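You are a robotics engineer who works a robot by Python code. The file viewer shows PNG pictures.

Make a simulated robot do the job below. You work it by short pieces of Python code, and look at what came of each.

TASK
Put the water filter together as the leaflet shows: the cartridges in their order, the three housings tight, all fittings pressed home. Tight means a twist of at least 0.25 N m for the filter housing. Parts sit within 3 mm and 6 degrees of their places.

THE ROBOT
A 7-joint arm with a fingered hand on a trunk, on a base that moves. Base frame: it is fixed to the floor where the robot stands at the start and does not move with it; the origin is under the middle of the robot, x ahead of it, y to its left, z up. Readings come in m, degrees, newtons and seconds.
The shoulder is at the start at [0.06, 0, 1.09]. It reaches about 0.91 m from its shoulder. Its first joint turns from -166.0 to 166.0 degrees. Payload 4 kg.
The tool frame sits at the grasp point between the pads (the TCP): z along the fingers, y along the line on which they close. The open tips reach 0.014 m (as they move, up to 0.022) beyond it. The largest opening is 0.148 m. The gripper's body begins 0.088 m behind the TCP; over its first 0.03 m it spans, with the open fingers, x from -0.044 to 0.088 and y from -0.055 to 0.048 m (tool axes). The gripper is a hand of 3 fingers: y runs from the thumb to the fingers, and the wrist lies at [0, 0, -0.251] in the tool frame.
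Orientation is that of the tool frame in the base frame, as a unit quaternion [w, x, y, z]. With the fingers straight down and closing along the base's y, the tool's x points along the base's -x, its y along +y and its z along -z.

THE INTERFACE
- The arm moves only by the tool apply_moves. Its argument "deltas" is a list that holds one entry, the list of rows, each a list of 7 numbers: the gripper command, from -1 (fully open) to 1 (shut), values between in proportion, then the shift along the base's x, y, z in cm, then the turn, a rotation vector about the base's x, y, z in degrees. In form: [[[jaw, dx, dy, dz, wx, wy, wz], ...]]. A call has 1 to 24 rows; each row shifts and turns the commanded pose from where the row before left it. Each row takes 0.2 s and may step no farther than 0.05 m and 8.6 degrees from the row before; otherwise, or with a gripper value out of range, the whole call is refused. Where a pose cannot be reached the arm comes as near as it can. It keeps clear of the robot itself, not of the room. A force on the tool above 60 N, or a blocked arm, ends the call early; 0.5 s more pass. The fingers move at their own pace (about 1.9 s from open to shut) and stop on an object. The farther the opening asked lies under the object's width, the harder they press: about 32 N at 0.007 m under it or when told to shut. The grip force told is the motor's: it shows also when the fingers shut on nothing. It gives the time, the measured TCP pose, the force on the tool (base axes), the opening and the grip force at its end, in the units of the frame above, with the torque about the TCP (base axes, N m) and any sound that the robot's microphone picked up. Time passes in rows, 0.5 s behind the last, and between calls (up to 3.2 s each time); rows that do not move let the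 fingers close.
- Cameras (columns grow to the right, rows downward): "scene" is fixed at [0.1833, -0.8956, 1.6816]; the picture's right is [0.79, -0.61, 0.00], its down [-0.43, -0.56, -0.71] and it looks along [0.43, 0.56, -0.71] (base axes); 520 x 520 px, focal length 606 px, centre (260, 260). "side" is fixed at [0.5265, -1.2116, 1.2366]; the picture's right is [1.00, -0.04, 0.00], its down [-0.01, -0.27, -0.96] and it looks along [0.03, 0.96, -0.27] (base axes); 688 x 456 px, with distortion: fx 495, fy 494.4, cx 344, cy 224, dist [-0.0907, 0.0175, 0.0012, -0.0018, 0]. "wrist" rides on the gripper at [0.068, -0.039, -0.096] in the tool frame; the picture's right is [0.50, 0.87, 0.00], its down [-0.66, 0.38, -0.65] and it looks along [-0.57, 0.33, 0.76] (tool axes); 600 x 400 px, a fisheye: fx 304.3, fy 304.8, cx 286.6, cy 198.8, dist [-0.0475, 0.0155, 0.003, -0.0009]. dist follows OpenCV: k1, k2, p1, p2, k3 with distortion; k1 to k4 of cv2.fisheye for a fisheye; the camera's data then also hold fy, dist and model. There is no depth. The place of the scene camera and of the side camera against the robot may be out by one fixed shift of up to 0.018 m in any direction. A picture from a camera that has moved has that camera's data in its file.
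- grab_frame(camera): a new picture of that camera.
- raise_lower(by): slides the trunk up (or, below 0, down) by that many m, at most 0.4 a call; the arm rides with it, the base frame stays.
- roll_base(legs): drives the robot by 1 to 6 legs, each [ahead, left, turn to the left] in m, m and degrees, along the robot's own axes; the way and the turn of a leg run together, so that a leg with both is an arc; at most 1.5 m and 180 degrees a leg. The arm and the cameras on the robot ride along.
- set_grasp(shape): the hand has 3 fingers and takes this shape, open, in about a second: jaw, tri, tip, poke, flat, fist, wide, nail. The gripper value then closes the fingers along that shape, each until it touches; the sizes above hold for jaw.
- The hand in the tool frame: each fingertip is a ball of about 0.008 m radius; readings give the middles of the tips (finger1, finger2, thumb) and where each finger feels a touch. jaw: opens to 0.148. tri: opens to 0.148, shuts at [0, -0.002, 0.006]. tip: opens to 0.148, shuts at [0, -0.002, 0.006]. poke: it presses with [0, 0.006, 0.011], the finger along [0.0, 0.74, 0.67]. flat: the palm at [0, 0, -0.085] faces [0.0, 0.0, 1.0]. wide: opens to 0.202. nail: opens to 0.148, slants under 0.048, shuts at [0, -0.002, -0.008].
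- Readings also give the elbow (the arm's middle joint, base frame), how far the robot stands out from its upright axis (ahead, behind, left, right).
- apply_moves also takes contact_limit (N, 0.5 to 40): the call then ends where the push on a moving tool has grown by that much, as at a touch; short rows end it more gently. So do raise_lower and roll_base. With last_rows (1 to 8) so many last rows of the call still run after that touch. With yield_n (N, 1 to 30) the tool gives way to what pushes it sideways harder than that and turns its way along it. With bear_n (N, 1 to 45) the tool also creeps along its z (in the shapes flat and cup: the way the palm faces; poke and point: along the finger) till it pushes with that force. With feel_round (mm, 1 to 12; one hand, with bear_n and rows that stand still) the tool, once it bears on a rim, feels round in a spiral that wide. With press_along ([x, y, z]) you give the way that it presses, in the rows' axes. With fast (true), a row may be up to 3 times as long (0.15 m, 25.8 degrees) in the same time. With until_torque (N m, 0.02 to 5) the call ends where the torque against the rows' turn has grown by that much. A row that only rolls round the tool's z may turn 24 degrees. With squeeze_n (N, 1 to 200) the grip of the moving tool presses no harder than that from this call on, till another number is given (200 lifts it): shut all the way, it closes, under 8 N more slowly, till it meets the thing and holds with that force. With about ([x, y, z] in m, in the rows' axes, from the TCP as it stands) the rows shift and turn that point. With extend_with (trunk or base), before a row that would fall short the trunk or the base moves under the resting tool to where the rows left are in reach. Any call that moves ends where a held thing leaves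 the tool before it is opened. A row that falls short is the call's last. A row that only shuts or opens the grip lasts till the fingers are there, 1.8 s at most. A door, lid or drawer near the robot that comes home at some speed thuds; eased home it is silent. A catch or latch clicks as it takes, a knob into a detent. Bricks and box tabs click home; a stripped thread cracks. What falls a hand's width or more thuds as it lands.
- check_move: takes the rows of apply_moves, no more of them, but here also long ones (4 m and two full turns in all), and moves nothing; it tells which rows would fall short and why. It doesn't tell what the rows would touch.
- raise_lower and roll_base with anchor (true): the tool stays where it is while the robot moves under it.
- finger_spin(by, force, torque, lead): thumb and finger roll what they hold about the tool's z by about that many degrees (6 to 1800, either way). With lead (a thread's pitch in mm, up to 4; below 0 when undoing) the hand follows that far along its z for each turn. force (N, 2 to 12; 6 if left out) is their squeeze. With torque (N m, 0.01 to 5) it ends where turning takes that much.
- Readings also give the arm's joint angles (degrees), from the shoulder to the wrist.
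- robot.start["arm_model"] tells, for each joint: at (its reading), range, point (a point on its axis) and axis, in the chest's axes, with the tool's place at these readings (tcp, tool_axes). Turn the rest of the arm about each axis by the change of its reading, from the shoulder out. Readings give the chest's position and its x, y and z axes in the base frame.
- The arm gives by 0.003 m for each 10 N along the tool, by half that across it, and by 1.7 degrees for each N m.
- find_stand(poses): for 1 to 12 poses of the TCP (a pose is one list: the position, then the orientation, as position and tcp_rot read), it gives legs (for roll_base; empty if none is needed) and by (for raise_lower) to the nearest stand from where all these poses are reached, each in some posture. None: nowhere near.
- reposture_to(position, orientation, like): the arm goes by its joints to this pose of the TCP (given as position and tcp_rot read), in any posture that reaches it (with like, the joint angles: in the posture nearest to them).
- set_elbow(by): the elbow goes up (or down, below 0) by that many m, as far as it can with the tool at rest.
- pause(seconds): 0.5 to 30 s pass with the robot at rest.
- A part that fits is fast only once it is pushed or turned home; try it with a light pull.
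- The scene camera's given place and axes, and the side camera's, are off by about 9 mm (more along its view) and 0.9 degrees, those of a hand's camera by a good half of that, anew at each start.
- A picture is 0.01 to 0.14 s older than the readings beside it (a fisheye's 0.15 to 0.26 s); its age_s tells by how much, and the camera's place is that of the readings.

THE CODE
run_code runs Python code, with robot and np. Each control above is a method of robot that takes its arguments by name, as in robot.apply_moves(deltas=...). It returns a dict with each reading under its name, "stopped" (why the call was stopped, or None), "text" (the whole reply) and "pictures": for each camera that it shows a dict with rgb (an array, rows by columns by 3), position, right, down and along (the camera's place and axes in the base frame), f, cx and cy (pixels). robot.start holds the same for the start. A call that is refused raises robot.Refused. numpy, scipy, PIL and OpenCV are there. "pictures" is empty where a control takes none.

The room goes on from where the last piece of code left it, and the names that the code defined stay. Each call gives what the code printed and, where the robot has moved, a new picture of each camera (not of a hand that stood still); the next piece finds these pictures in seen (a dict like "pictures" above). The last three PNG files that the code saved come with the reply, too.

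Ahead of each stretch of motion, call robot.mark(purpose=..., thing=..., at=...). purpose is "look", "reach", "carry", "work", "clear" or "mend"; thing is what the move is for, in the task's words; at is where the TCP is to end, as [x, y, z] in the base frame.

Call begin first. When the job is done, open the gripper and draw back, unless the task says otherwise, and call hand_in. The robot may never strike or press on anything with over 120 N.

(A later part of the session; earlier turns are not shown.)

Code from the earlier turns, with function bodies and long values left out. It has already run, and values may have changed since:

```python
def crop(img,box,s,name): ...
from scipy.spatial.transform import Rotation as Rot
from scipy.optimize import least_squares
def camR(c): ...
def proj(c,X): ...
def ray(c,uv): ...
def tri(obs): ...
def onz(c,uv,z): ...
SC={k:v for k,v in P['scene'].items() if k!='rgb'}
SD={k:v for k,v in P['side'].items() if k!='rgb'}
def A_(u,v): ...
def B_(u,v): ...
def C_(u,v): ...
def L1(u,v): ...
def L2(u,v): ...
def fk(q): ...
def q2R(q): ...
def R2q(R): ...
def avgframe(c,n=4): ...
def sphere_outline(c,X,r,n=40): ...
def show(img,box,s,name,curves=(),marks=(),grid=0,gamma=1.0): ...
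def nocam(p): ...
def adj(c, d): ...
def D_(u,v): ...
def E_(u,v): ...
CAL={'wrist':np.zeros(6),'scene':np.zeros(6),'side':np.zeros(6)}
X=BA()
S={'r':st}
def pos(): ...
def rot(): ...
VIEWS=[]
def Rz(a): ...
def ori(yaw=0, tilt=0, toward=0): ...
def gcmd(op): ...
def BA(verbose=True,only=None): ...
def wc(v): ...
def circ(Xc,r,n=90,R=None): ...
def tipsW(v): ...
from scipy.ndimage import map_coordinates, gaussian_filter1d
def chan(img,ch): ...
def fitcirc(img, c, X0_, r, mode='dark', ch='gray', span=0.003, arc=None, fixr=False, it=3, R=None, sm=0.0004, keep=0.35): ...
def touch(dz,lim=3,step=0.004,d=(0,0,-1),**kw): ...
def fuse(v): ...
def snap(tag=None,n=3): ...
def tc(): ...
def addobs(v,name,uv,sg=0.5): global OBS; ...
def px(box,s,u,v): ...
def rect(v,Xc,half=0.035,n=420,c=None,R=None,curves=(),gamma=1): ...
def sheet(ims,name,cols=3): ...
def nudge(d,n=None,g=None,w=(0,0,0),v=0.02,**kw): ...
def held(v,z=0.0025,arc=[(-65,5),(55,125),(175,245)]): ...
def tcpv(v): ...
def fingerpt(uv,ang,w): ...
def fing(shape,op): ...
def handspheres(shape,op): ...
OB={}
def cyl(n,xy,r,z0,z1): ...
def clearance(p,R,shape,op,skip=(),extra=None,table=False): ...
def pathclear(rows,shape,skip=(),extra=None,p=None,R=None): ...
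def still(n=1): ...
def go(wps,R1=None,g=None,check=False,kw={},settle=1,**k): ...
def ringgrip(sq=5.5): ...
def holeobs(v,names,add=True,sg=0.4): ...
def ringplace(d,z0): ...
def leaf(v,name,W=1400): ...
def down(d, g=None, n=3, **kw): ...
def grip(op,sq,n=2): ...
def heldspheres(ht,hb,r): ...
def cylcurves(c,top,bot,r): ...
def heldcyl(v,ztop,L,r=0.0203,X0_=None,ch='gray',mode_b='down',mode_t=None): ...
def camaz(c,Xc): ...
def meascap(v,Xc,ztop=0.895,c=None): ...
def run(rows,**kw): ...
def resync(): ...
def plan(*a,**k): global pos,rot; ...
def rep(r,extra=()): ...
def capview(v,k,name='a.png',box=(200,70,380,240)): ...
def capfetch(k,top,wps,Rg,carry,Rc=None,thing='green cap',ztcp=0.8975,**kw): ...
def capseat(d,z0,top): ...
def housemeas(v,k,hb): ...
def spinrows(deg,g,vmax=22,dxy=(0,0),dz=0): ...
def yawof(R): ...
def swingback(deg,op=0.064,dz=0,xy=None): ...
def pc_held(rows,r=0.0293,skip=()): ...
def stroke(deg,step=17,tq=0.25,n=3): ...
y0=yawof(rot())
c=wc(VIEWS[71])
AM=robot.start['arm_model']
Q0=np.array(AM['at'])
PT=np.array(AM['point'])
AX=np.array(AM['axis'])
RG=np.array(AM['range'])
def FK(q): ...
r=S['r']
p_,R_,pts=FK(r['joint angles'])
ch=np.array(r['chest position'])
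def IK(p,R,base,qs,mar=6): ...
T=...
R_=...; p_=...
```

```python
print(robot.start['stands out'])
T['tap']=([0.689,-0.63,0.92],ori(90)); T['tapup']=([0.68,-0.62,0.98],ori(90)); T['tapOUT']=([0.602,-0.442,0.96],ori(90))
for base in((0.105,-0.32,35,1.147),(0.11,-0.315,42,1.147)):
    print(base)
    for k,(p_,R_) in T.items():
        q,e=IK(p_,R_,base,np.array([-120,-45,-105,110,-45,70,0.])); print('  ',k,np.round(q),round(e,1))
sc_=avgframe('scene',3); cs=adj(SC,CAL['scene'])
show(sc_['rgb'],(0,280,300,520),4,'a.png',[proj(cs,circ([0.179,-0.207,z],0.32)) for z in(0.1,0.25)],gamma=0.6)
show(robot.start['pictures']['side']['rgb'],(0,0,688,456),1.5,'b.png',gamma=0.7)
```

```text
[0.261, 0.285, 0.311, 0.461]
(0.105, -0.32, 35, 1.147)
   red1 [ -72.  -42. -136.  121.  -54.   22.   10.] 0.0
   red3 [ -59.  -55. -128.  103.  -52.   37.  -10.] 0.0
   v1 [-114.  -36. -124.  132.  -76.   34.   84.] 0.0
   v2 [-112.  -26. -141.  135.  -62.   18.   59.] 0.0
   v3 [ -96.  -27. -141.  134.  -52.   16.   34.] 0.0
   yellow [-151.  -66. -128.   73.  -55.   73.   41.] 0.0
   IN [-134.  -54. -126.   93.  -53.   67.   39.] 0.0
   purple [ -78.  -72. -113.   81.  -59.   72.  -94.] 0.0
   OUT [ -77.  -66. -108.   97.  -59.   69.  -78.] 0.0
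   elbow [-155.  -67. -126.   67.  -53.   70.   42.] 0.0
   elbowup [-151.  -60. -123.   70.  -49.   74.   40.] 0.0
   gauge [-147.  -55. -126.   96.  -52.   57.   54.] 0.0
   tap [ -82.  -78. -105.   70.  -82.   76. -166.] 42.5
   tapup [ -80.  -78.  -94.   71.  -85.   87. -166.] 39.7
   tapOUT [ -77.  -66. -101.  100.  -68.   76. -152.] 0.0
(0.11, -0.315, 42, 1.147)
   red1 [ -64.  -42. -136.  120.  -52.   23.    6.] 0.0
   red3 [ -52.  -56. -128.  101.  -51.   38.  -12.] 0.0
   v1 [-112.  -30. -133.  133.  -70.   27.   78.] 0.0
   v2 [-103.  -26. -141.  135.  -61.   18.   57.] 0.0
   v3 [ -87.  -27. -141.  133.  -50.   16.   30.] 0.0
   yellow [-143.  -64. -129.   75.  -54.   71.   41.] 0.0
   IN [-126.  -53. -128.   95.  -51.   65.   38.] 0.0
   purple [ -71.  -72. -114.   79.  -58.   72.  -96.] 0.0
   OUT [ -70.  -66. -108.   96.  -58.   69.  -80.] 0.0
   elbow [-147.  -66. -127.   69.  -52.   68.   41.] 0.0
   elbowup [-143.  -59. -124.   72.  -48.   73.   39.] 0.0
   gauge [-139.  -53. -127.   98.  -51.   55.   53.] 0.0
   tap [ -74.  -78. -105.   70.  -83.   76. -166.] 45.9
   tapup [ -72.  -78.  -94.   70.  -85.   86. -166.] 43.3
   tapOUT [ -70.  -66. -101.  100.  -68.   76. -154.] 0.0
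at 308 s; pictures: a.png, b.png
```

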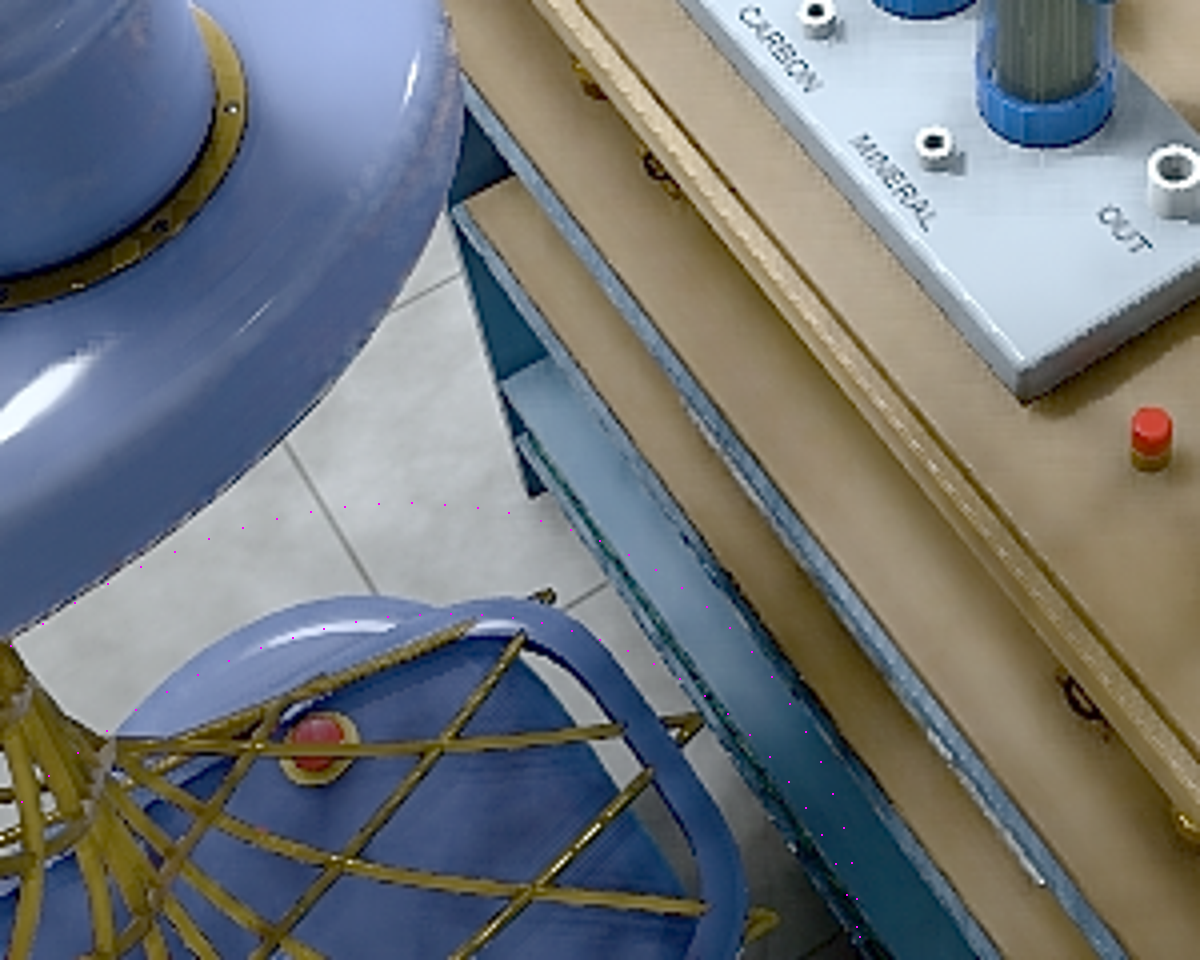

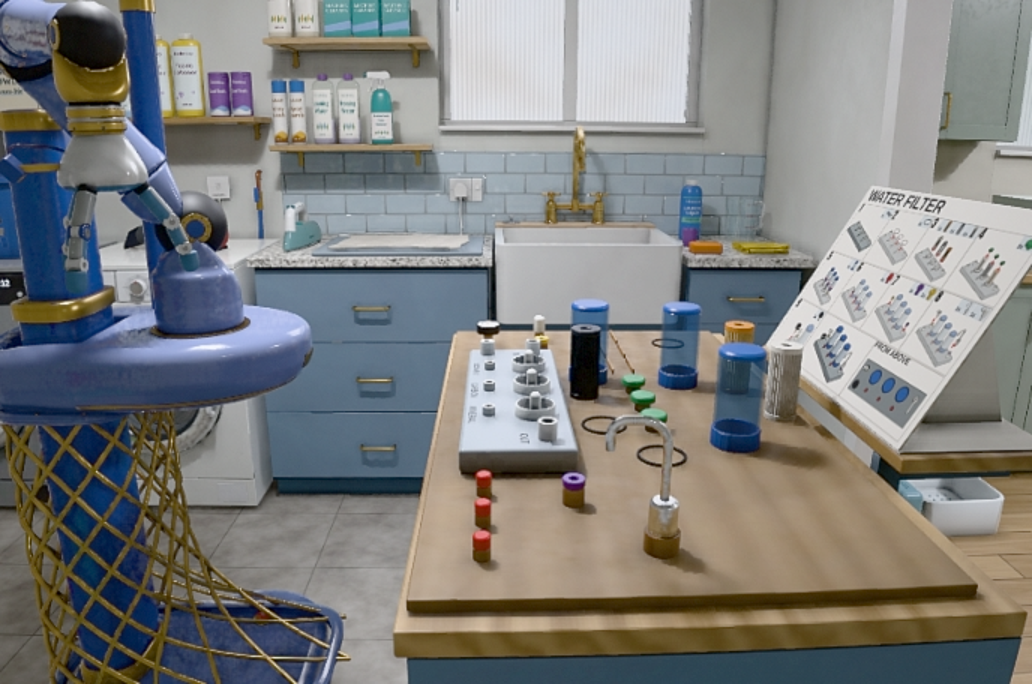

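```python
base=(0.10,-0.30,0.3,1.147)
T['tap']=([0.689,-0.63,0.92],ori(-150)); T['tapup']=([0.68,-0.62,0.98],ori(-150)); T['tapOUT']=([0.602,-0.442,0.96],ori(-150))
for k,(p_,R_) in T.items():
    az=np.degrees(np.arctan2(p_[1]+0.30,p_[0]-0.16))
    q,e=IK(p_,R_,base,np.array([-az,20,0,110,0,60,0.])); print('  ',k,np.round(q),round(e,1))
qa,e=IK([0.515,-0.463,1.075],rot(),base,np.array(S['r']['joint angles']));print(qa,e)
Rr=ori(-90,15,0); pe=np.array([0.531,-0.516,0.896])+[-0.005,0,0.09]
qb,e=IK(pe,Rr,base,np.array([30,5,0,125,0,40,30.]));print(qb,e)
ch=np.array([0.10,-0.30,1.147])
for s in np.linspace(0,1,11):
    p_,R_,pts=FK(qa*(1-s)+qb*s); print(np.round(p_+ch,3),np.round(R_[:,2],2),round(yawof(R_)),np.round(pts[3]+ch,2),clearance(p_+ch,R_,'tip',0.04)[0])
```

```text
red1 [ 53.  33.  21. 124. -10.  13. -28.] 0.0
   red3 [ 66.  42.  23. 106.  -9.  25. -42.] 0.0
   v1 [-32.  23. -15. 132.   2.  11.  18.] 0.0
   v2 [ -7.  20.  -3. 136.   1.   9.   4.] 0.0
   v3 [ 21.  21.  10. 135.  -1.   9. -11.] 0.0
   yellow [-37.  55.  -5.  72.  -2.  59.  14.] 0.0
   IN [-29.  41.  -4.  93.  -5.  51.   8.] 0.0
   purple [  50.   53.   31.   84.  -22.   54. -112.] 0.0
   OUT [  46.   42.   33.  100.  -19.   49. -103.] 0.0
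   elbow [-39.  56.  -3.  66.   3.  58.  15.] 0.0
   elbowup [-37.  48.  -3.  68.   2.  63.  13.] 0.0
   gauge [-43.  41.  -5.  95.   5.  43.  16.] 0.0
   tap [30. 62. -5. 53.  5. 65. 26.] 0.0
   tapup [30. 55. -5. 56.  4. 69. 26.] 0.0
   tapOUT [ 10.  32. -10. 103.   8.  45.  36.] 0.0
[-115.9117  -14.3183 -135.6758  112.2248  -11.3025   57.6982  145.48  ] 6.724998470880083e-05
[ 56.9628  19.3642  23.8622 122.9841   1.778   26.7997 -36.3535] 0.0007010885663056001
[ 0.514 -0.465  1.075] [ 0.01  0.01 -1.  ] 110 [ 0.23 -0.39  1.47] (0.0786, 'H3', 'th2')
[ 0.521 -0.474  1.103] [ 0.12 -0.02 -0.99] 126 [ 0.2  -0.38  1.47] (0.0977, 'H3', 'th2')
[ 0.526 -0.482  1.126] [ 0.2  -0.08 -0.98] 142 [ 0.19 -0.36  1.48] (0.1159, 'H3', 'th2')
[ 0.53  -0.489  1.138] [ 0.25 -0.14 -0.96] 159 [ 0.18 -0.34  1.48] (0.1259, 'H3', 'th2')
[ 0.533 -0.495  1.136] [ 0.26 -0.19 -0.95] 177 [ 0.19 -0.32  1.48] (0.1263, 'H3', 'th2')
[ 0.535 -0.503  1.121] [ 0.25 -0.22 -0.94] -166 [ 0.21 -0.31  1.48] (0.121, 'H3', 'th2')
[ 0.535 -0.511  1.095] [ 0.22 -0.23 -0.95] -150 [ 0.23 -0.31  1.48] (0.1166, 'H3', 'th2')
[ 0.532 -0.517  1.063] [ 0.2  -0.21 -0.96] -135 [ 0.25 -0.32  1.47] (0.1146, 'H3', 'f12')
[ 0.527 -0.52   1.029] [ 0.19 -0.15 -0.97] -120 [ 0.26 -0.35  1.47] (0.0959, 'H3', 'f11')
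[ 0.524 -0.52   1.001] [ 0.2  -0.08 -0.98] -105 [ 0.26 -0.38  1.46] (0.0806, 'H3', 'f11')
[ 0.525 -0.518  0.986] [ 0.26 -0.   -0.97] -90 [ 0.25 -0.41  1.45] (0.0706, 'red1', 'th2')
at 308 s; pictures: none, as the robot has not moved
```

```python
robot.mark(purpose='clear',thing='third filter housing',at=[0.594,-0.37,1.075])
g1=gcmd(0.062)
r=run([[g1,0,0,0,0,0,0],[g1,0,0,0.8,0,0,0],[g1,0,0,1.8,0,0,0],[g1,0,0,2.1,0,0,0],[gcmd(0.05),0,0,1.3,0,0,0]])
robot.mark(purpose='reach',thing='first red plug',at=[0.53,-0.516,0.897])
r=rep(robot.roll_base(legs=[[-0.080,-0.093,0]])); resync(); print(r['robot x, y, heading'],r['chest position'])
```

```text
t=310.8 p=[0.5937, -0.3686, 1.0735] q=[-0.005, 0.816, -0.578, 0.002] F=[-0.6, 0.4, -0.5] M=[0.01, -0.04, 0.0] op=0.0511 gf=6.5 j=[-110.0, -16.7, -127.5, 112.4, -15.1, 57.7, 149.9]
t=312.5 p=[0.5146, -0.4638, 1.0748] q=[-0.005, 0.816, -0.578, 0.002] F=[-0.1, 0.7, 0.4] M=[0.0, -0.01, 0.02] op=0.049 gf=0.0 j=[-110.0, -16.8, -127.6, 112.5, -15.1, 57.7, 149.9]
[0.095, -0.3009, 0.1] [0.0978, -0.302, 1.1516]
at 313 s; pictures: scene, wrist, side
```

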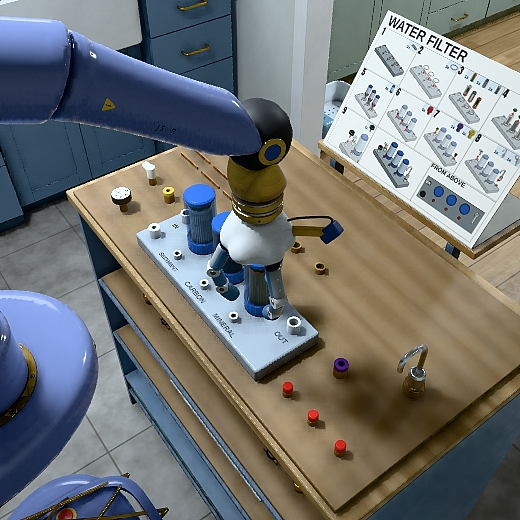

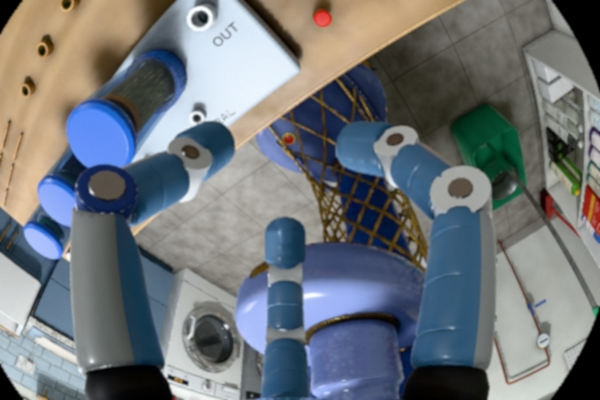

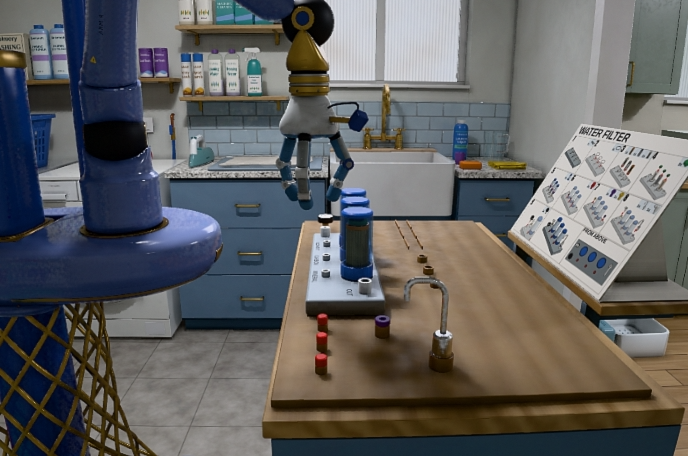

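```python
Rr=ori(-90,15,0); pe=np.array([0.531,-0.516,0.896])+[-0.004,0,0.08]
base=(0.098,-0.302,0.1,1.1516)
qb,e=IK(pe,Rr,base,np.array([45,15,15,123,-5,25,-25.]));print(qb,e)
qq=Rot.from_matrix(Rr).as_quat(); qw=[float(qq[3]),*map(float,qq[:3])]
try:
    r=rep(robot.reposture_to(position=[float(a) for a in pe],orientation=qw,like=[float(a) for a in qb])); resync()
    print(r['elbow'])
except robot.Refused as ex: print('refused',ex)
```

```text
[ 54.3463  21.2763  21.8423 123.3414   1.6985  24.3504 -36.0869] 0.0001867938242678716
t=317.2 p=[0.5266, -0.5157, 0.9753] q=[0.091, 0.7, 0.702, 0.092] F=[0.7, -0.1, 0.1] M=[-0.01, 0.01, 0.0] op=0.0488 gf=0.1 j=[53.0, 21.0, 20.3, 123.3, 3.3, 24.6, -37.7]
[0.2599, -0.414, 1.4544]
at 317 s; pictures: scene, wrist, side
```

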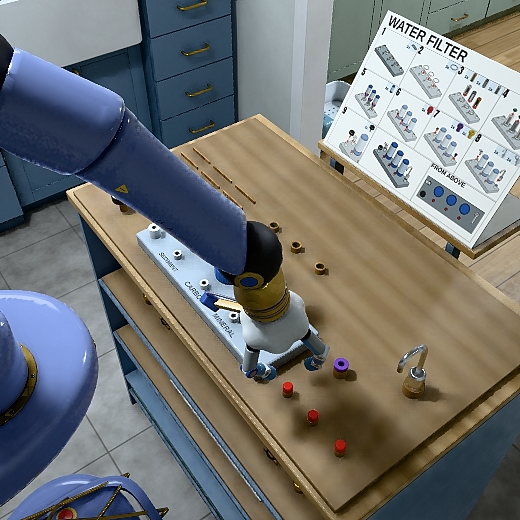

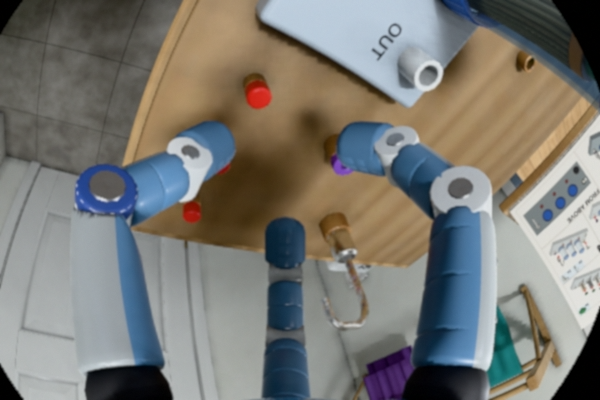

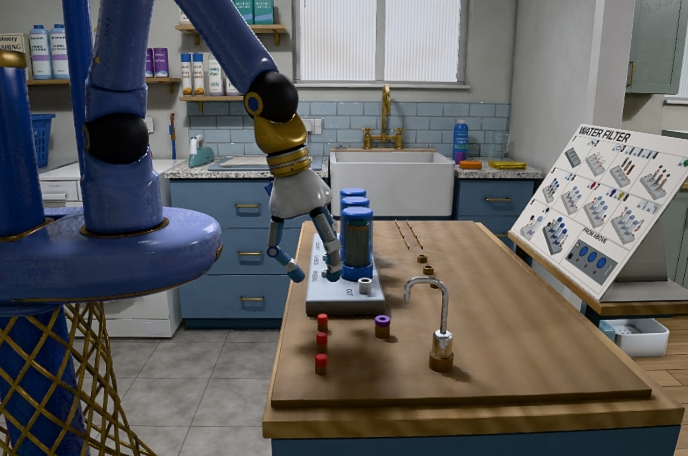

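```python
v0=snap('red1 high')
tz=Rr[:,2]
hov=np.r_[X['red1'][:2],0.915]-tz*0.006
r=go([hov],Rr,gcmd(0.032))
v=snap('red1 hover'); c=wc(v); p,R=tcpv(v); az=camaz(c,p); print(p,az,X['red1'])
uv=proj(c,X['red1'])[0].astype(int)
show(v['rgb'],(uv[0]-40,uv[1]-55,uv[0]+40,uv[1]+35),10,'a.png',[proj(c,circ(X['red1'],0.008)),proj(c,circ(X['red1']-[0,0,0.012],0.008)),proj(c,circ(np.r_[X['red1'][:2],0.872],0.008))],grid=10)
sd_=avgframe('side',6); cd=adj(SD,CAL['side']); uv=proj(cd,X['red3'])[0].astype(int)
show(sd_['rgb'],(uv[0]-20,uv[1]-60,uv[0]+20,uv[1]+25),12,'b.png',[proj(cd,circ(X['red3'],0.008)),proj(cd,circ(X['red3']-[0,0,0.012],0.008)),proj(cd,circ(np.r_[X['red3'][:2],0.872],0.008))],grid=10)
```

```text
view 73 red1 high tcp fused [ 0.527  -0.5157  0.9749]
t=318.3 p=[0.529, -0.5153, 0.9213] q=[0.093, 0.702, 0.7, 0.092] F=[0.2, -0.1, 0.2] M=[0.0, -0.01, -0.01] op=0.0338 gf=6.6 j=[50.2, 28.7, 17.5, 124.6, 1.2, 15.2, -36.5]
view 74 red1 hover tcp fused [ 0.5292 -0.5153  0.921 ]
[ 0.5292 -0.5153  0.921 ] 132.73730518272825 [ 0.5301 -0.5158  0.8953]
at 318 s; pictures: scene, wrist, side, a.png, b.png
```

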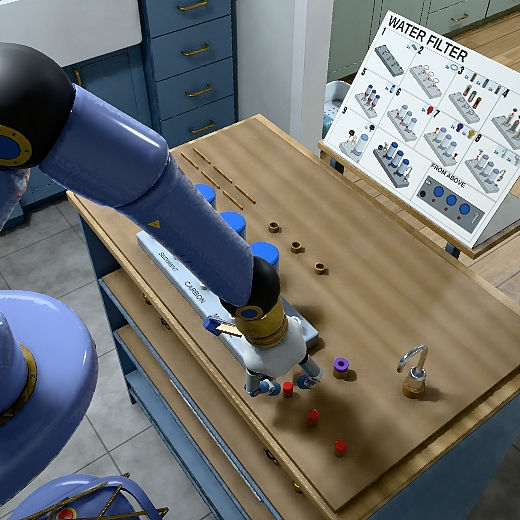

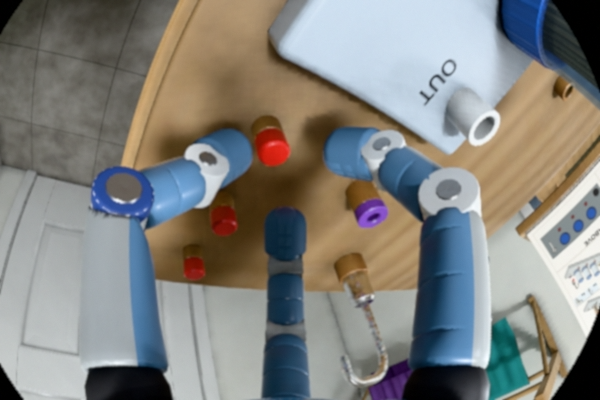

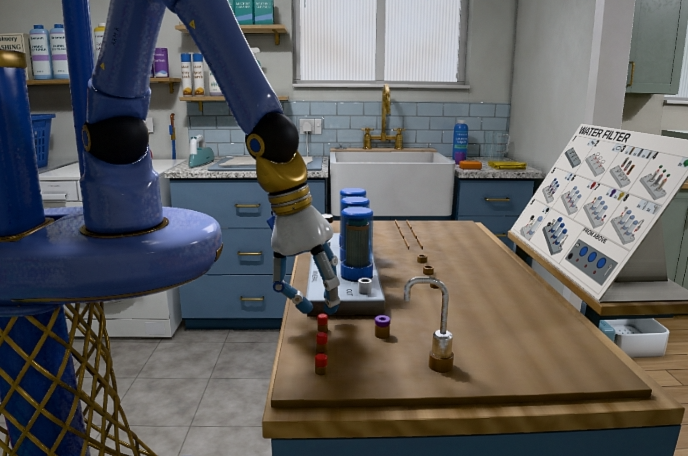

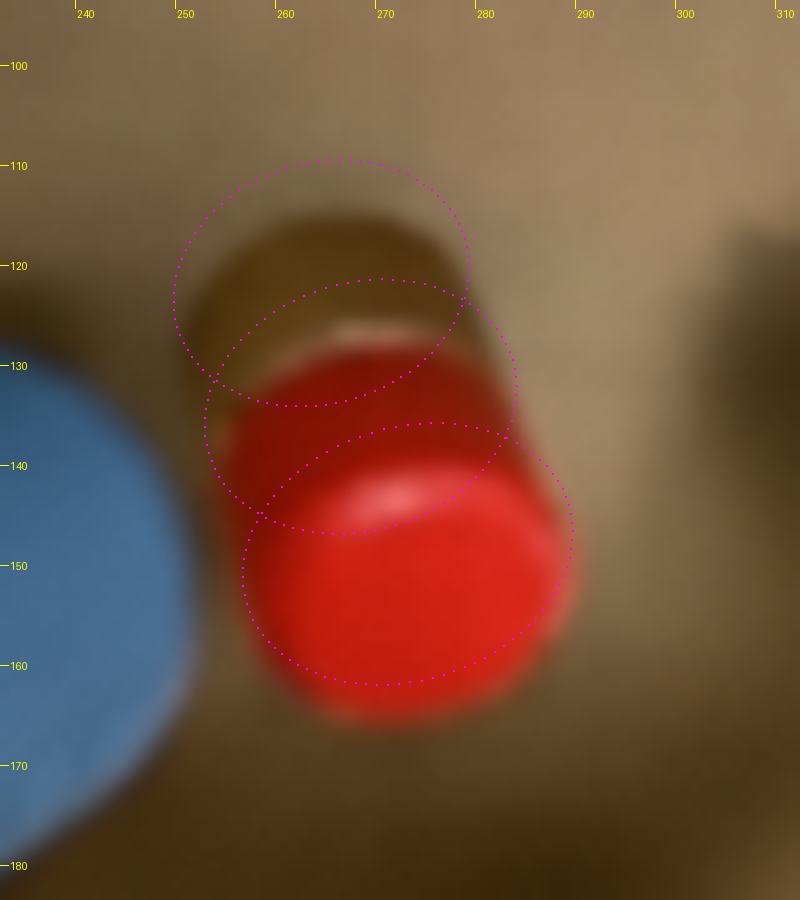

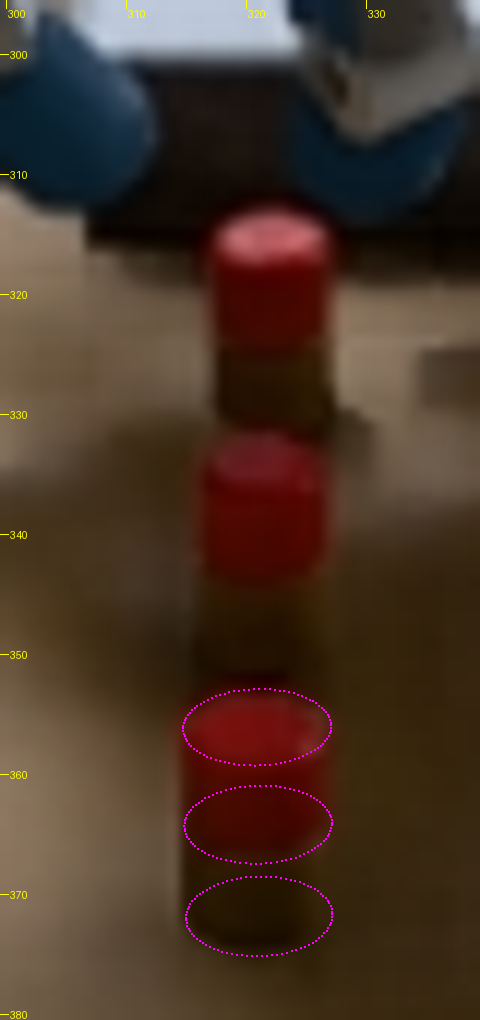

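```python
def redness(img):
    I=img.astype(float); return (I[...,0]-2*I[...,1]+0*I[...,2])/(I[...,0]+I[...,1]+I[...,2]+20)
def silfit(I,c,top,axis,r,h,excl=None,free=(0,1),it=4,bev=0.001,sign=1,verbose=False):
    # fit silhouette of a short cylinder (top centre, axis pointing up) to the falling edge of I
    from scipy.spatial import ConvexHull
    top=np.array(top,float); a=np.array(axis,float); u=np.cross([0,1,0],a); u/=np.linalg.norm(u); w=np.cross(a,u)
    t=np.linspace(0,2*np.pi,72,endpoint=False); ring=np.cos(t)[:,None]*u+np.sin(t)[:,None]*w
    for k in range(it):
        def pts(tp,rr): return np.r_[tp+ring*(rr-bev),tp+ring*rr-a*bev,tp+ring*rr-a*h*0.33,tp+ring*rr-a*h*0.66,tp+ring*rr-a*h]
        uv=proj(c,pts(top,r)); H=ConvexHull(uv).vertices; U=uv[H]
        T_=np.roll(U,-1,0)-np.roll(U,1,0); N=np.c_[T_[:,1],-T_[:,0]]; N/=np.linalg.norm(N,axis=1)[:,None]
        if ((U-U.mean(0))*N).sum()<0: N=-N
        sp=max(2.5,8*0.55**k); s=np.arange(-sp-2,sp+2,0.1); G=U[:,None]+N[:,None]*s[None,:,None]
        pr=map_coordinates(I,[G[...,1],G[...,0]],order=3,mode='nearest'); q=-sign*gaussian_filter1d(pr,8,axis=1,order=1)[:,20:-20]
        j=q.argmax(1); wv=q.max(1); ok=(j>0)&(j<q.shape[1]-1)&(wv>0.35*np.percentile(wv,75)); E=U+N*s[20:-20][j][:,None]
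        if excl is not None: ok&=~excl(E)
        def f(x):
            tp=top.copy(); rr=r
            for i,k_ in enumerate(free):
                if k_<3: tp[k_]+=x[i]*0.001
                else: rr=r+x[i]*0.001
            return ((proj(c,pts(tp,rr))[H]-E)*N).sum(1)[ok]
        o=least_squares(f,np.zeros(len(free)),loss='cauchy',f_scale=0.5)
        for i,k_ in enumerate(free):
            if k_<3: top[k_]+=o.x[i]*0.001
            else: r=r+o.x[i]*0.001
    return top,r,float(np.median(np.abs(o.fun))),proj(c,pts(top,r))[H],E[ok]
for vv in(v0,v):
    c=wc(vv); I=redness(vv['rgb'])
    for k in('red1','red2','red3'):
        f=silfit(I,c,X[k],[0,0,1],0.008,0.012,free=(0,1,3)); print(k,f[0],f[0]-X[k],round(f[1],4),round(f[2],2))
    f=fitcirc(vv['rgb'],c,X['portOUT'],0.0072,'up',span=0.004); print('OUT',f[0]-X['portOUT'],f[1:3])
c=wc(v); f=silfit(redness(v['rgb']),c,X['red1'],[0,0,1],0.008,0.012,free=(0,1,3))
g=fitcirc(v['rgb'],c,X['portOUT'],0.0072,'up',span=0.004)
a_=show(v['rgb'],(232,100,312,180),9,None,[f[3]],grid=10); b_=show(v['rgb'],(435,75,515,155),9,None,[proj(c,circ(X['portOUT'],0.0072)),g[3]],grid=10); sheet([a_,b_],'a.png',2)
print(v['tips'])
```

```text
red1 [ 0.5307 -0.5177  0.8953] [ 0.0006 -0.0019  0.    ] 0.0073 0.11
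red2 [ 0.5249 -0.5754  0.8954] [-0.0045  0.0004  0.    ] 0.0126 0.51
red3 [ 0.5284 -0.6379  0.8954] [ 0.0003 -0.0023  0.    ] 0.0069 0.11
OUT [-0.0002 -0.0015  0.    ] (np.float64(0.007218927943752236), np.float64(0.0574748510628483))
red1 [ 0.5324 -0.519   0.8953] [ 0.0022 -0.0031  0.    ] 0.0075 0.2
red2 [ 0.5311 -0.5796  0.8954] [ 0.0018 -0.0038  0.    ] 0.0073 0.2
red3 [ 0.5299 -0.6404  0.8954] [ 0.0019 -0.0048  0.    ] 0.007 0.19
OUT [ 0.002  -0.0015  0.    ] (np.float64(0.007201286377692538), np.float64(0.1501885292631978))
[[ 0.0192  0.0106  0.0039]
 [-0.0179  0.0099  0.0041]
 [-0.0005 -0.0214  0.0037]]
at 318 s; pictures: a.png
```

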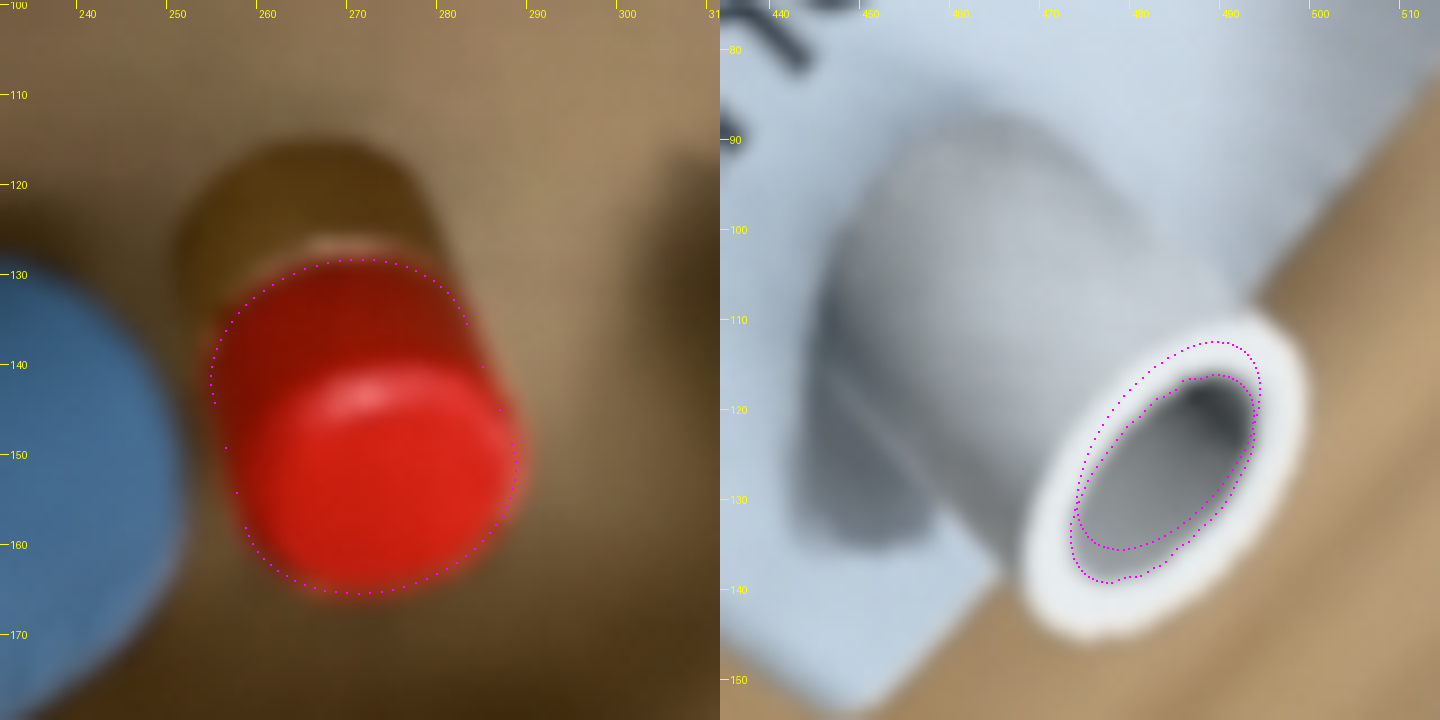

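```python
def mapshift(v,obs,sp=0.002,sr=0.25,so=0.5):
    # obs: name-> apparent position at nominal z. returns function giving landmark in this view's frame
    c=wc(v); C=c['position']; names=list(obs); UV=np.array([proj(c,obs[k])[0] for k in names]); P0=np.array([X[k] for k in names])
    def T(x,P): return C+Rot.from_rotvec(np.radians(x[3:])).apply(P-C)+x[:3]
    o=least_squares(lambda x:np.r_[((proj(c,T(x,P0))-UV)/so).ravel(),x[:3]/sp,x[3:]/sr],np.zeros(6),x_scale=[.001]*3+[.1]*3)
    print('shift mm',np.round(o.x[:3]*1000,1),'rot',np.round(o.x[3:],2),'res px',np.round(np.abs(o.fun[:-6]).max()*so,2))
    return lambda P:T(o.x,np.array(P))
def redobs(v,names):
    c=wc(v); I=redness(v['rgb']); return {k:silfit(I,c,X[k],[0,0,1],0.0075,0.012,free=(0,1,3))[0] for k in names}
obs=redobs(v,['red1','red2','red3']); obs['portOUT']=fitcirc(v['rgb'],wc(v),X['portOUT'],0.0072,'up',span=0.004)[0]
Tm=mapshift(v,obs); top=Tm(X['red1']); print(top)
top=onz(wc(v),proj(wc(v),obs['red1'])[0],top[2]); print(top)
p,R=tcpv(v)
tgt=top+[0,0,-0.0052]-R[:,2]*0.005; print(tgt,tgt-p)
print(clearance(tgt,R,'tip',0.028,skip=('red1',),table=True))
```

```text
shift mm [ 1.1 -1.6  1.2] rot [-0.23  0.13  0.06] res px 0.76
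[ 0.5311 -0.5177  0.8966]
[ 0.5316 -0.5181  0.8966]
[ 0.5303 -0.5181  0.8963] [ 0.001  -0.0028 -0.0248]
[(0.0037, 'table', 'th2'), (0.0106, 'plate', 'f12'), (0.0189, 'red2', 'f22')]
at 318 s; pictures: none, as the robot has not moved
```

```python
d=tgt-p+[0,0,-0.0002]
r=run(down(d,gcmd(0.026),3)+[[gcmd(0.026),0,0,0,0,0,0]])
v=snap('red1 around'); p,R=tcpv(v); c=wc(v)
obs=redobs(v,['red1']); print(obs,p, v['tips'])
tp=onz(c,proj(c,obs['red1'])[0],0.8966); print('top',tp,'ball centre',p+R[:,2]*0.005)
sd_=avgframe('side',4); uv=proj(cd,X['red1'])[0].astype(int)
a_=show(v['rgb'],(220,120,350,250),6,None,grid=10); b_=show(sd_['rgb'],(uv[0]-30,uv[1]-35,uv[0]+30,uv[1]+25),13,None,[proj(cd,circ(X['red1'],0.008))],gamma=0.7); sheet([a_,b_],'a.png',2)
```

```text
t=319.6 p=[0.529, -0.5195, 0.8956] q=[0.095, 0.703, 0.699, 0.092] F=[0.8, 0.2, -0.4] M=[-0.04, 0.02, 0.02] op=0.0261 gf=0.0 j=[49.5, 32.8, 16.3, 124.0, 0.4, 11.8, -36.7]
view 75 red1 around tcp fused [ 0.5287 -0.5186  0.8956]
{'red1': array([ 0.5307, -0.5195,  0.8953])} [ 0.5287 -0.5186  0.8956] [[ 0.0171  0.0112  0.0051]
 [-0.0178  0.0101  0.006 ]
 [ 0.0003 -0.0217  0.0067]]
top [ 0.5297 -0.5184  0.8966] ball centre [ 0.53   -0.5186  0.8908]
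at 320 s; pictures: scene, wrist, side, a.png
```

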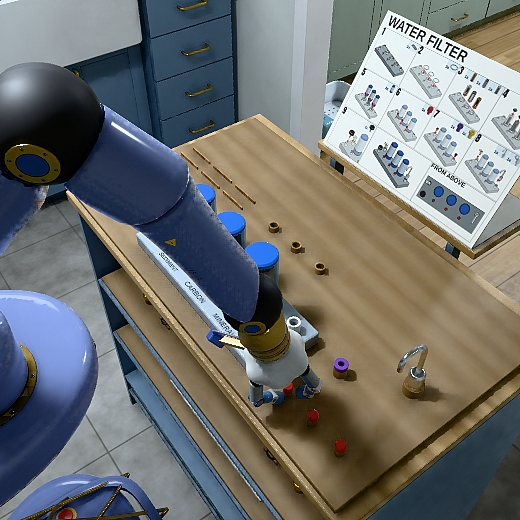

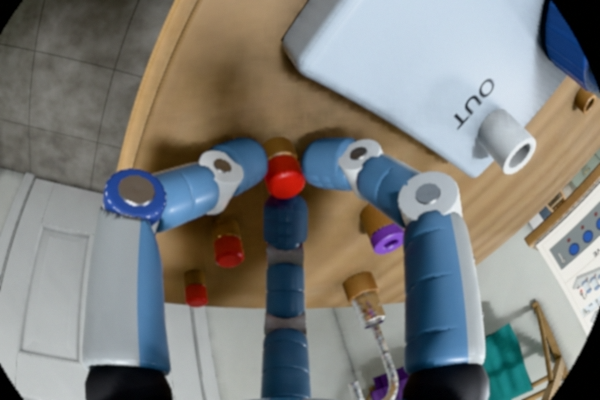

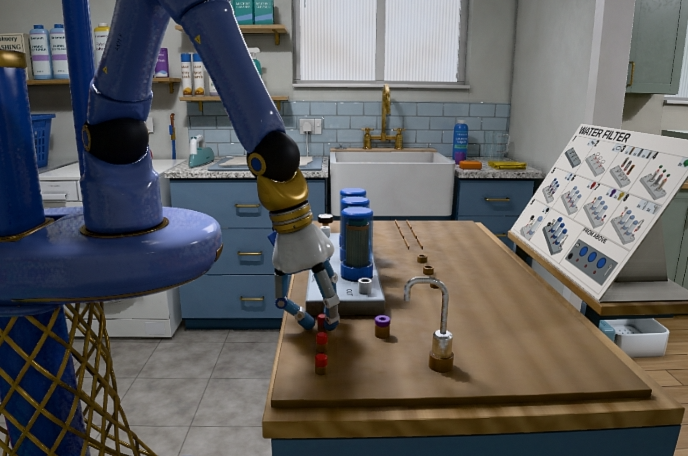

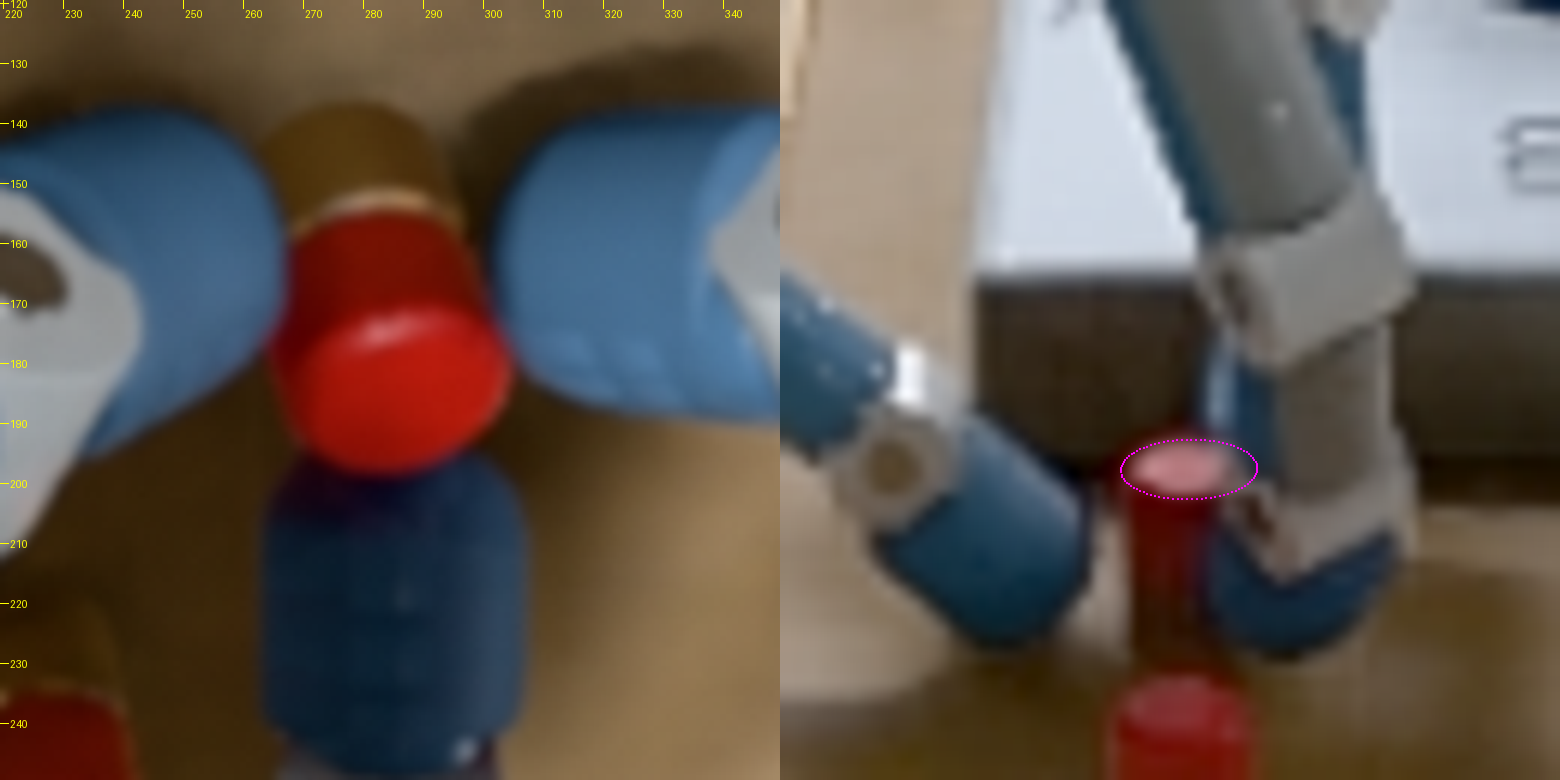

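```python
r=run([[1,0,0,0,0,0,0]]*2,squeeze_n=18)
print(r['fingertips'])
vg=snap('red1 gripped')
robot.mark(purpose='carry',thing='first red plug',at=[*X['v1'][:2],0.927])
r=run([[1,0,0,z,0,0,0] for z in(0.4,0.7,0.9,0.8,0.4)]+still(1))
v=snap('red1 lifted'); p,R=tcpv(v); c=wc(v)
sd_=avgframe('side',4); uv=proj(cd,p)[0].astype(int)
a_=show(vg['rgb'],(235,120,335,220),6,None,grid=10); a2=show(v['rgb'],(235,120,335,220),6,None,grid=10); b_=show(sd_['rgb'],(uv[0]-25,uv[1]-20,uv[0]+25,uv[1]+30),12,None,gamma=0.7,grid=10); sheet([a_,a2,b_],'a.png',3)
```

```text
t=320.9 p=[0.5285, -0.5192, 0.8955] q=[0.094, 0.703, 0.699, 0.093] F=[-1.6, 0.2, 0.4] M=[0.0, 0.01, -0.01] op=0.0114 gf=12.4 j=[49.5, 32.8, 16.3, 124.0, 0.4, 11.8, -36.7]
   >> mean force: [-0.59, -0.07, 0.37]
   >> touch: [[0.0086, 0.0039, 0.0041], [-0.006, 0.0025, 0.0052], [0.0019, -0.01, 0.0066]]
[[0.0123, 0.0067, 0.0056], [-0.0104, 0.0059, 0.0048], [0.0004, -0.0132, 0.0063]]
view 76 red1 gripped tcp fused [ 0.5283 -0.5184  0.8955]
t=322.3 p=[0.5288, -0.5184, 0.9283] q=[0.095, 0.703, 0.699, 0.092] F=[0.4, -0.5, -0.3] M=[0.0, 0.01, -0.01] op=0.0113 gf=13.0 j=[50.9, 28.1, 17.9, 123.9, 1.2, 16.5, -36.8]
   >> touch: [[0.0079, 0.0041, 0.0053], [-0.0062, 0.0031, 0.0045], [0.0005, -0.0091, 0.0066]]
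view 77 red1 lifted tcp fused [ 0.5291 -0.5186  0.9275]
at 322 s; pictures: scene, wrist, side, a.png
```

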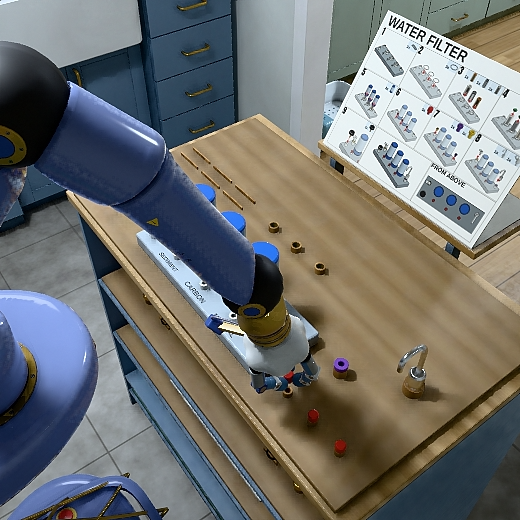

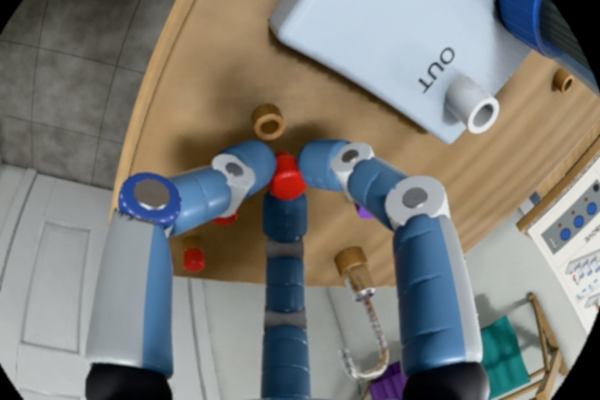

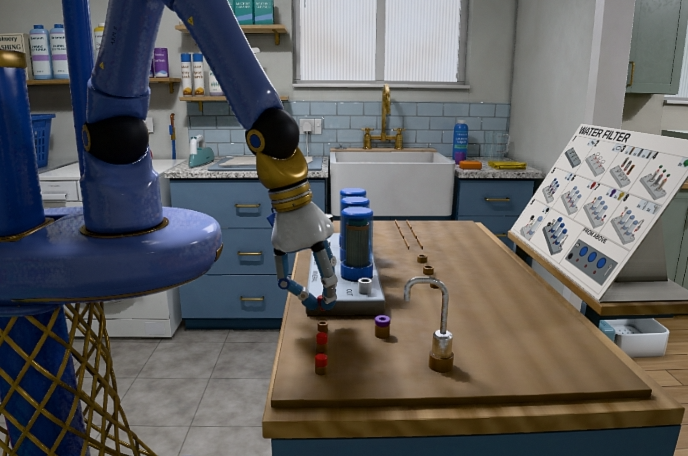

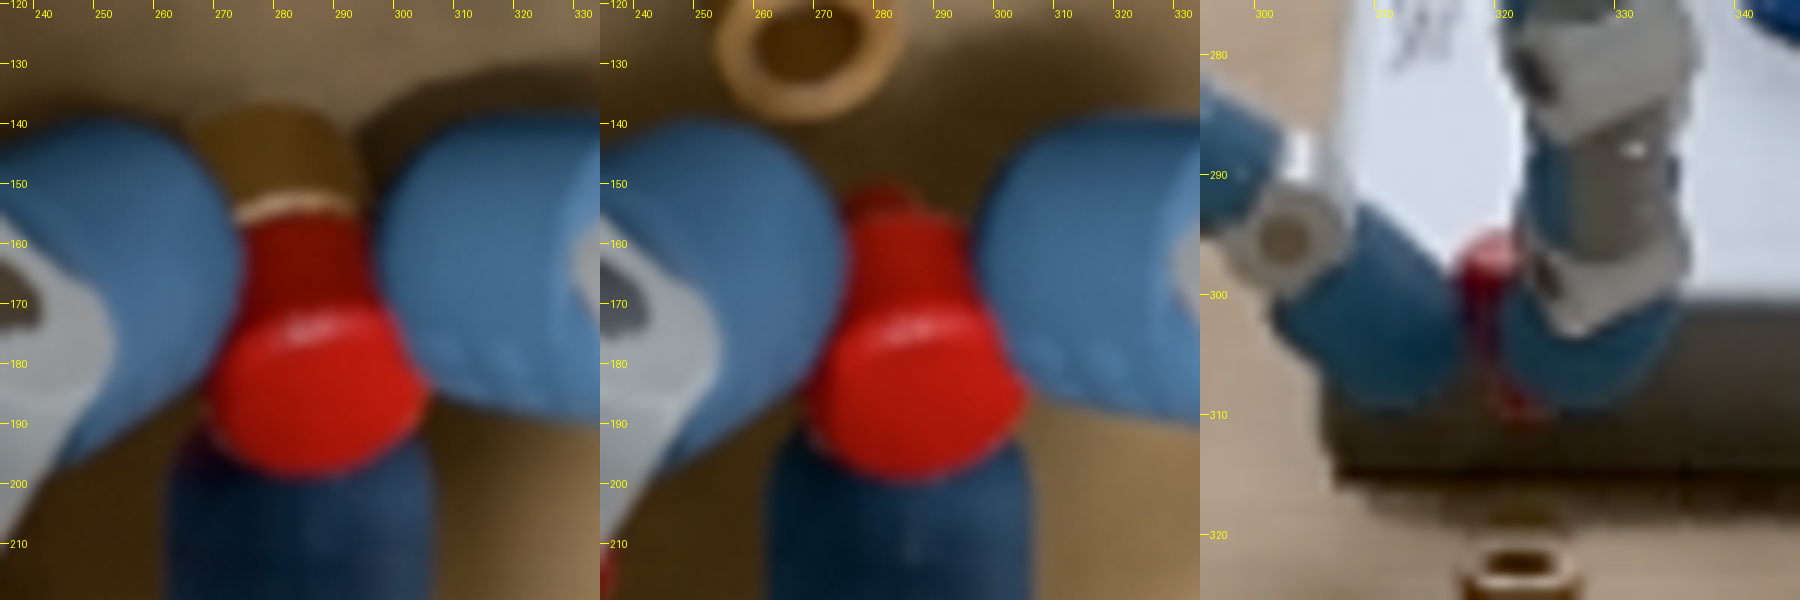

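```python
def cylouter(c,top,a,r,h,bev=0.0,n=90):
    from scipy.spatial import ConvexHull
    a=np.array(a,float); u=np.cross([0,1,0],a); u/=np.linalg.norm(u); w=np.cross(a,u)
    t=np.linspace(0,2*np.pi,n,endpoint=False); ring=np.cos(t)[:,None]*u+np.sin(t)[:,None]*w
    uv=proj(c,np.r_[top+ring*(r-bev),top+ring*r-a*bev,top+ring*r-a*h*.33,top+ring*r-a*h*.66,top+ring*r-a*h]); return uv[ConvexHull(uv).vertices]
def rednessb(img):
    I=img.astype(float); return (I[...,0]-1.9*I[...,1])
vg_,v_=VIEWS[76],VIEWS[77]
pg,Rg_=tcpv(vg_); cg=wc(vg_)
ex=lambda E:(E[:,1]>158)&(E[:,1]<186)
f=silfit(redness(vg_['rgb']),cg,[0.5300,-0.5184,0.8966],[0,0,1],0.0076,0.012,excl=ex,free=(0,1)); print(f[:3])
ptop=Rg_.T@(f[0]-pg); pax=Rg_.T@np.array([0,0,1.]); print(ptop,pax)
p,R=tcpv(v_); c=wc(v_)
f2=silfit(redness(v_['rgb']),c,p+R@ptop,R@pax,0.0076,0.012,excl=lambda E:((E[:,1]>159)&(E[:,1]<186))|((E[:,0]<289)&(E[:,1]<160)),free=(0,1)); print(f2[:3],R.T@(f2[0]-p))
ims=[]
ims.append(show(vg_['rgb'],(255,140,315,210),11,None,[f[3]],grid=10,gamma=0.7))
ims.append(show(v_['rgb'],(255,140,315,210),11,None,[f2[3],cylouter(c,f2[0]-R@pax*0.012,R@pax,0.004,0.010)],grid=10,gamma=0.7))
sd_=avgframe('side',8); off=np.array([-0.0,0.0018,-0.0013])
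uv=proj(cd,p)[0].astype(int)
ims.append(show(sd_['rgb'],(uv[0]-12,uv[1]-8,uv[0]+12,uv[1]+32),19,None,[cylouter(cd,f2[0]+off,R@pax,0.0078,0.012),cylouter(cd,f2[0]+off-R@pax*0.012,R@pax,0.004,0.010),proj(cd,circ(np.r_[X['red1'][:2],0.8835],0.005))],gamma=0.55))
sheet(ims,'a.png',3)
```

```text
(array([ 0.5303, -0.5176,  0.8966]), 0.0076, 0.2235811907869903)
[ 0.0008  0.0022 -0.0005] [-0.0012  0.2623 -0.965 ]
(array([ 0.5307, -0.5183,  0.9286]), 0.0076, 0.2816364278218372) [ 0.0003  0.0018 -0.0006]
at 322 s; pictures: a.png
```

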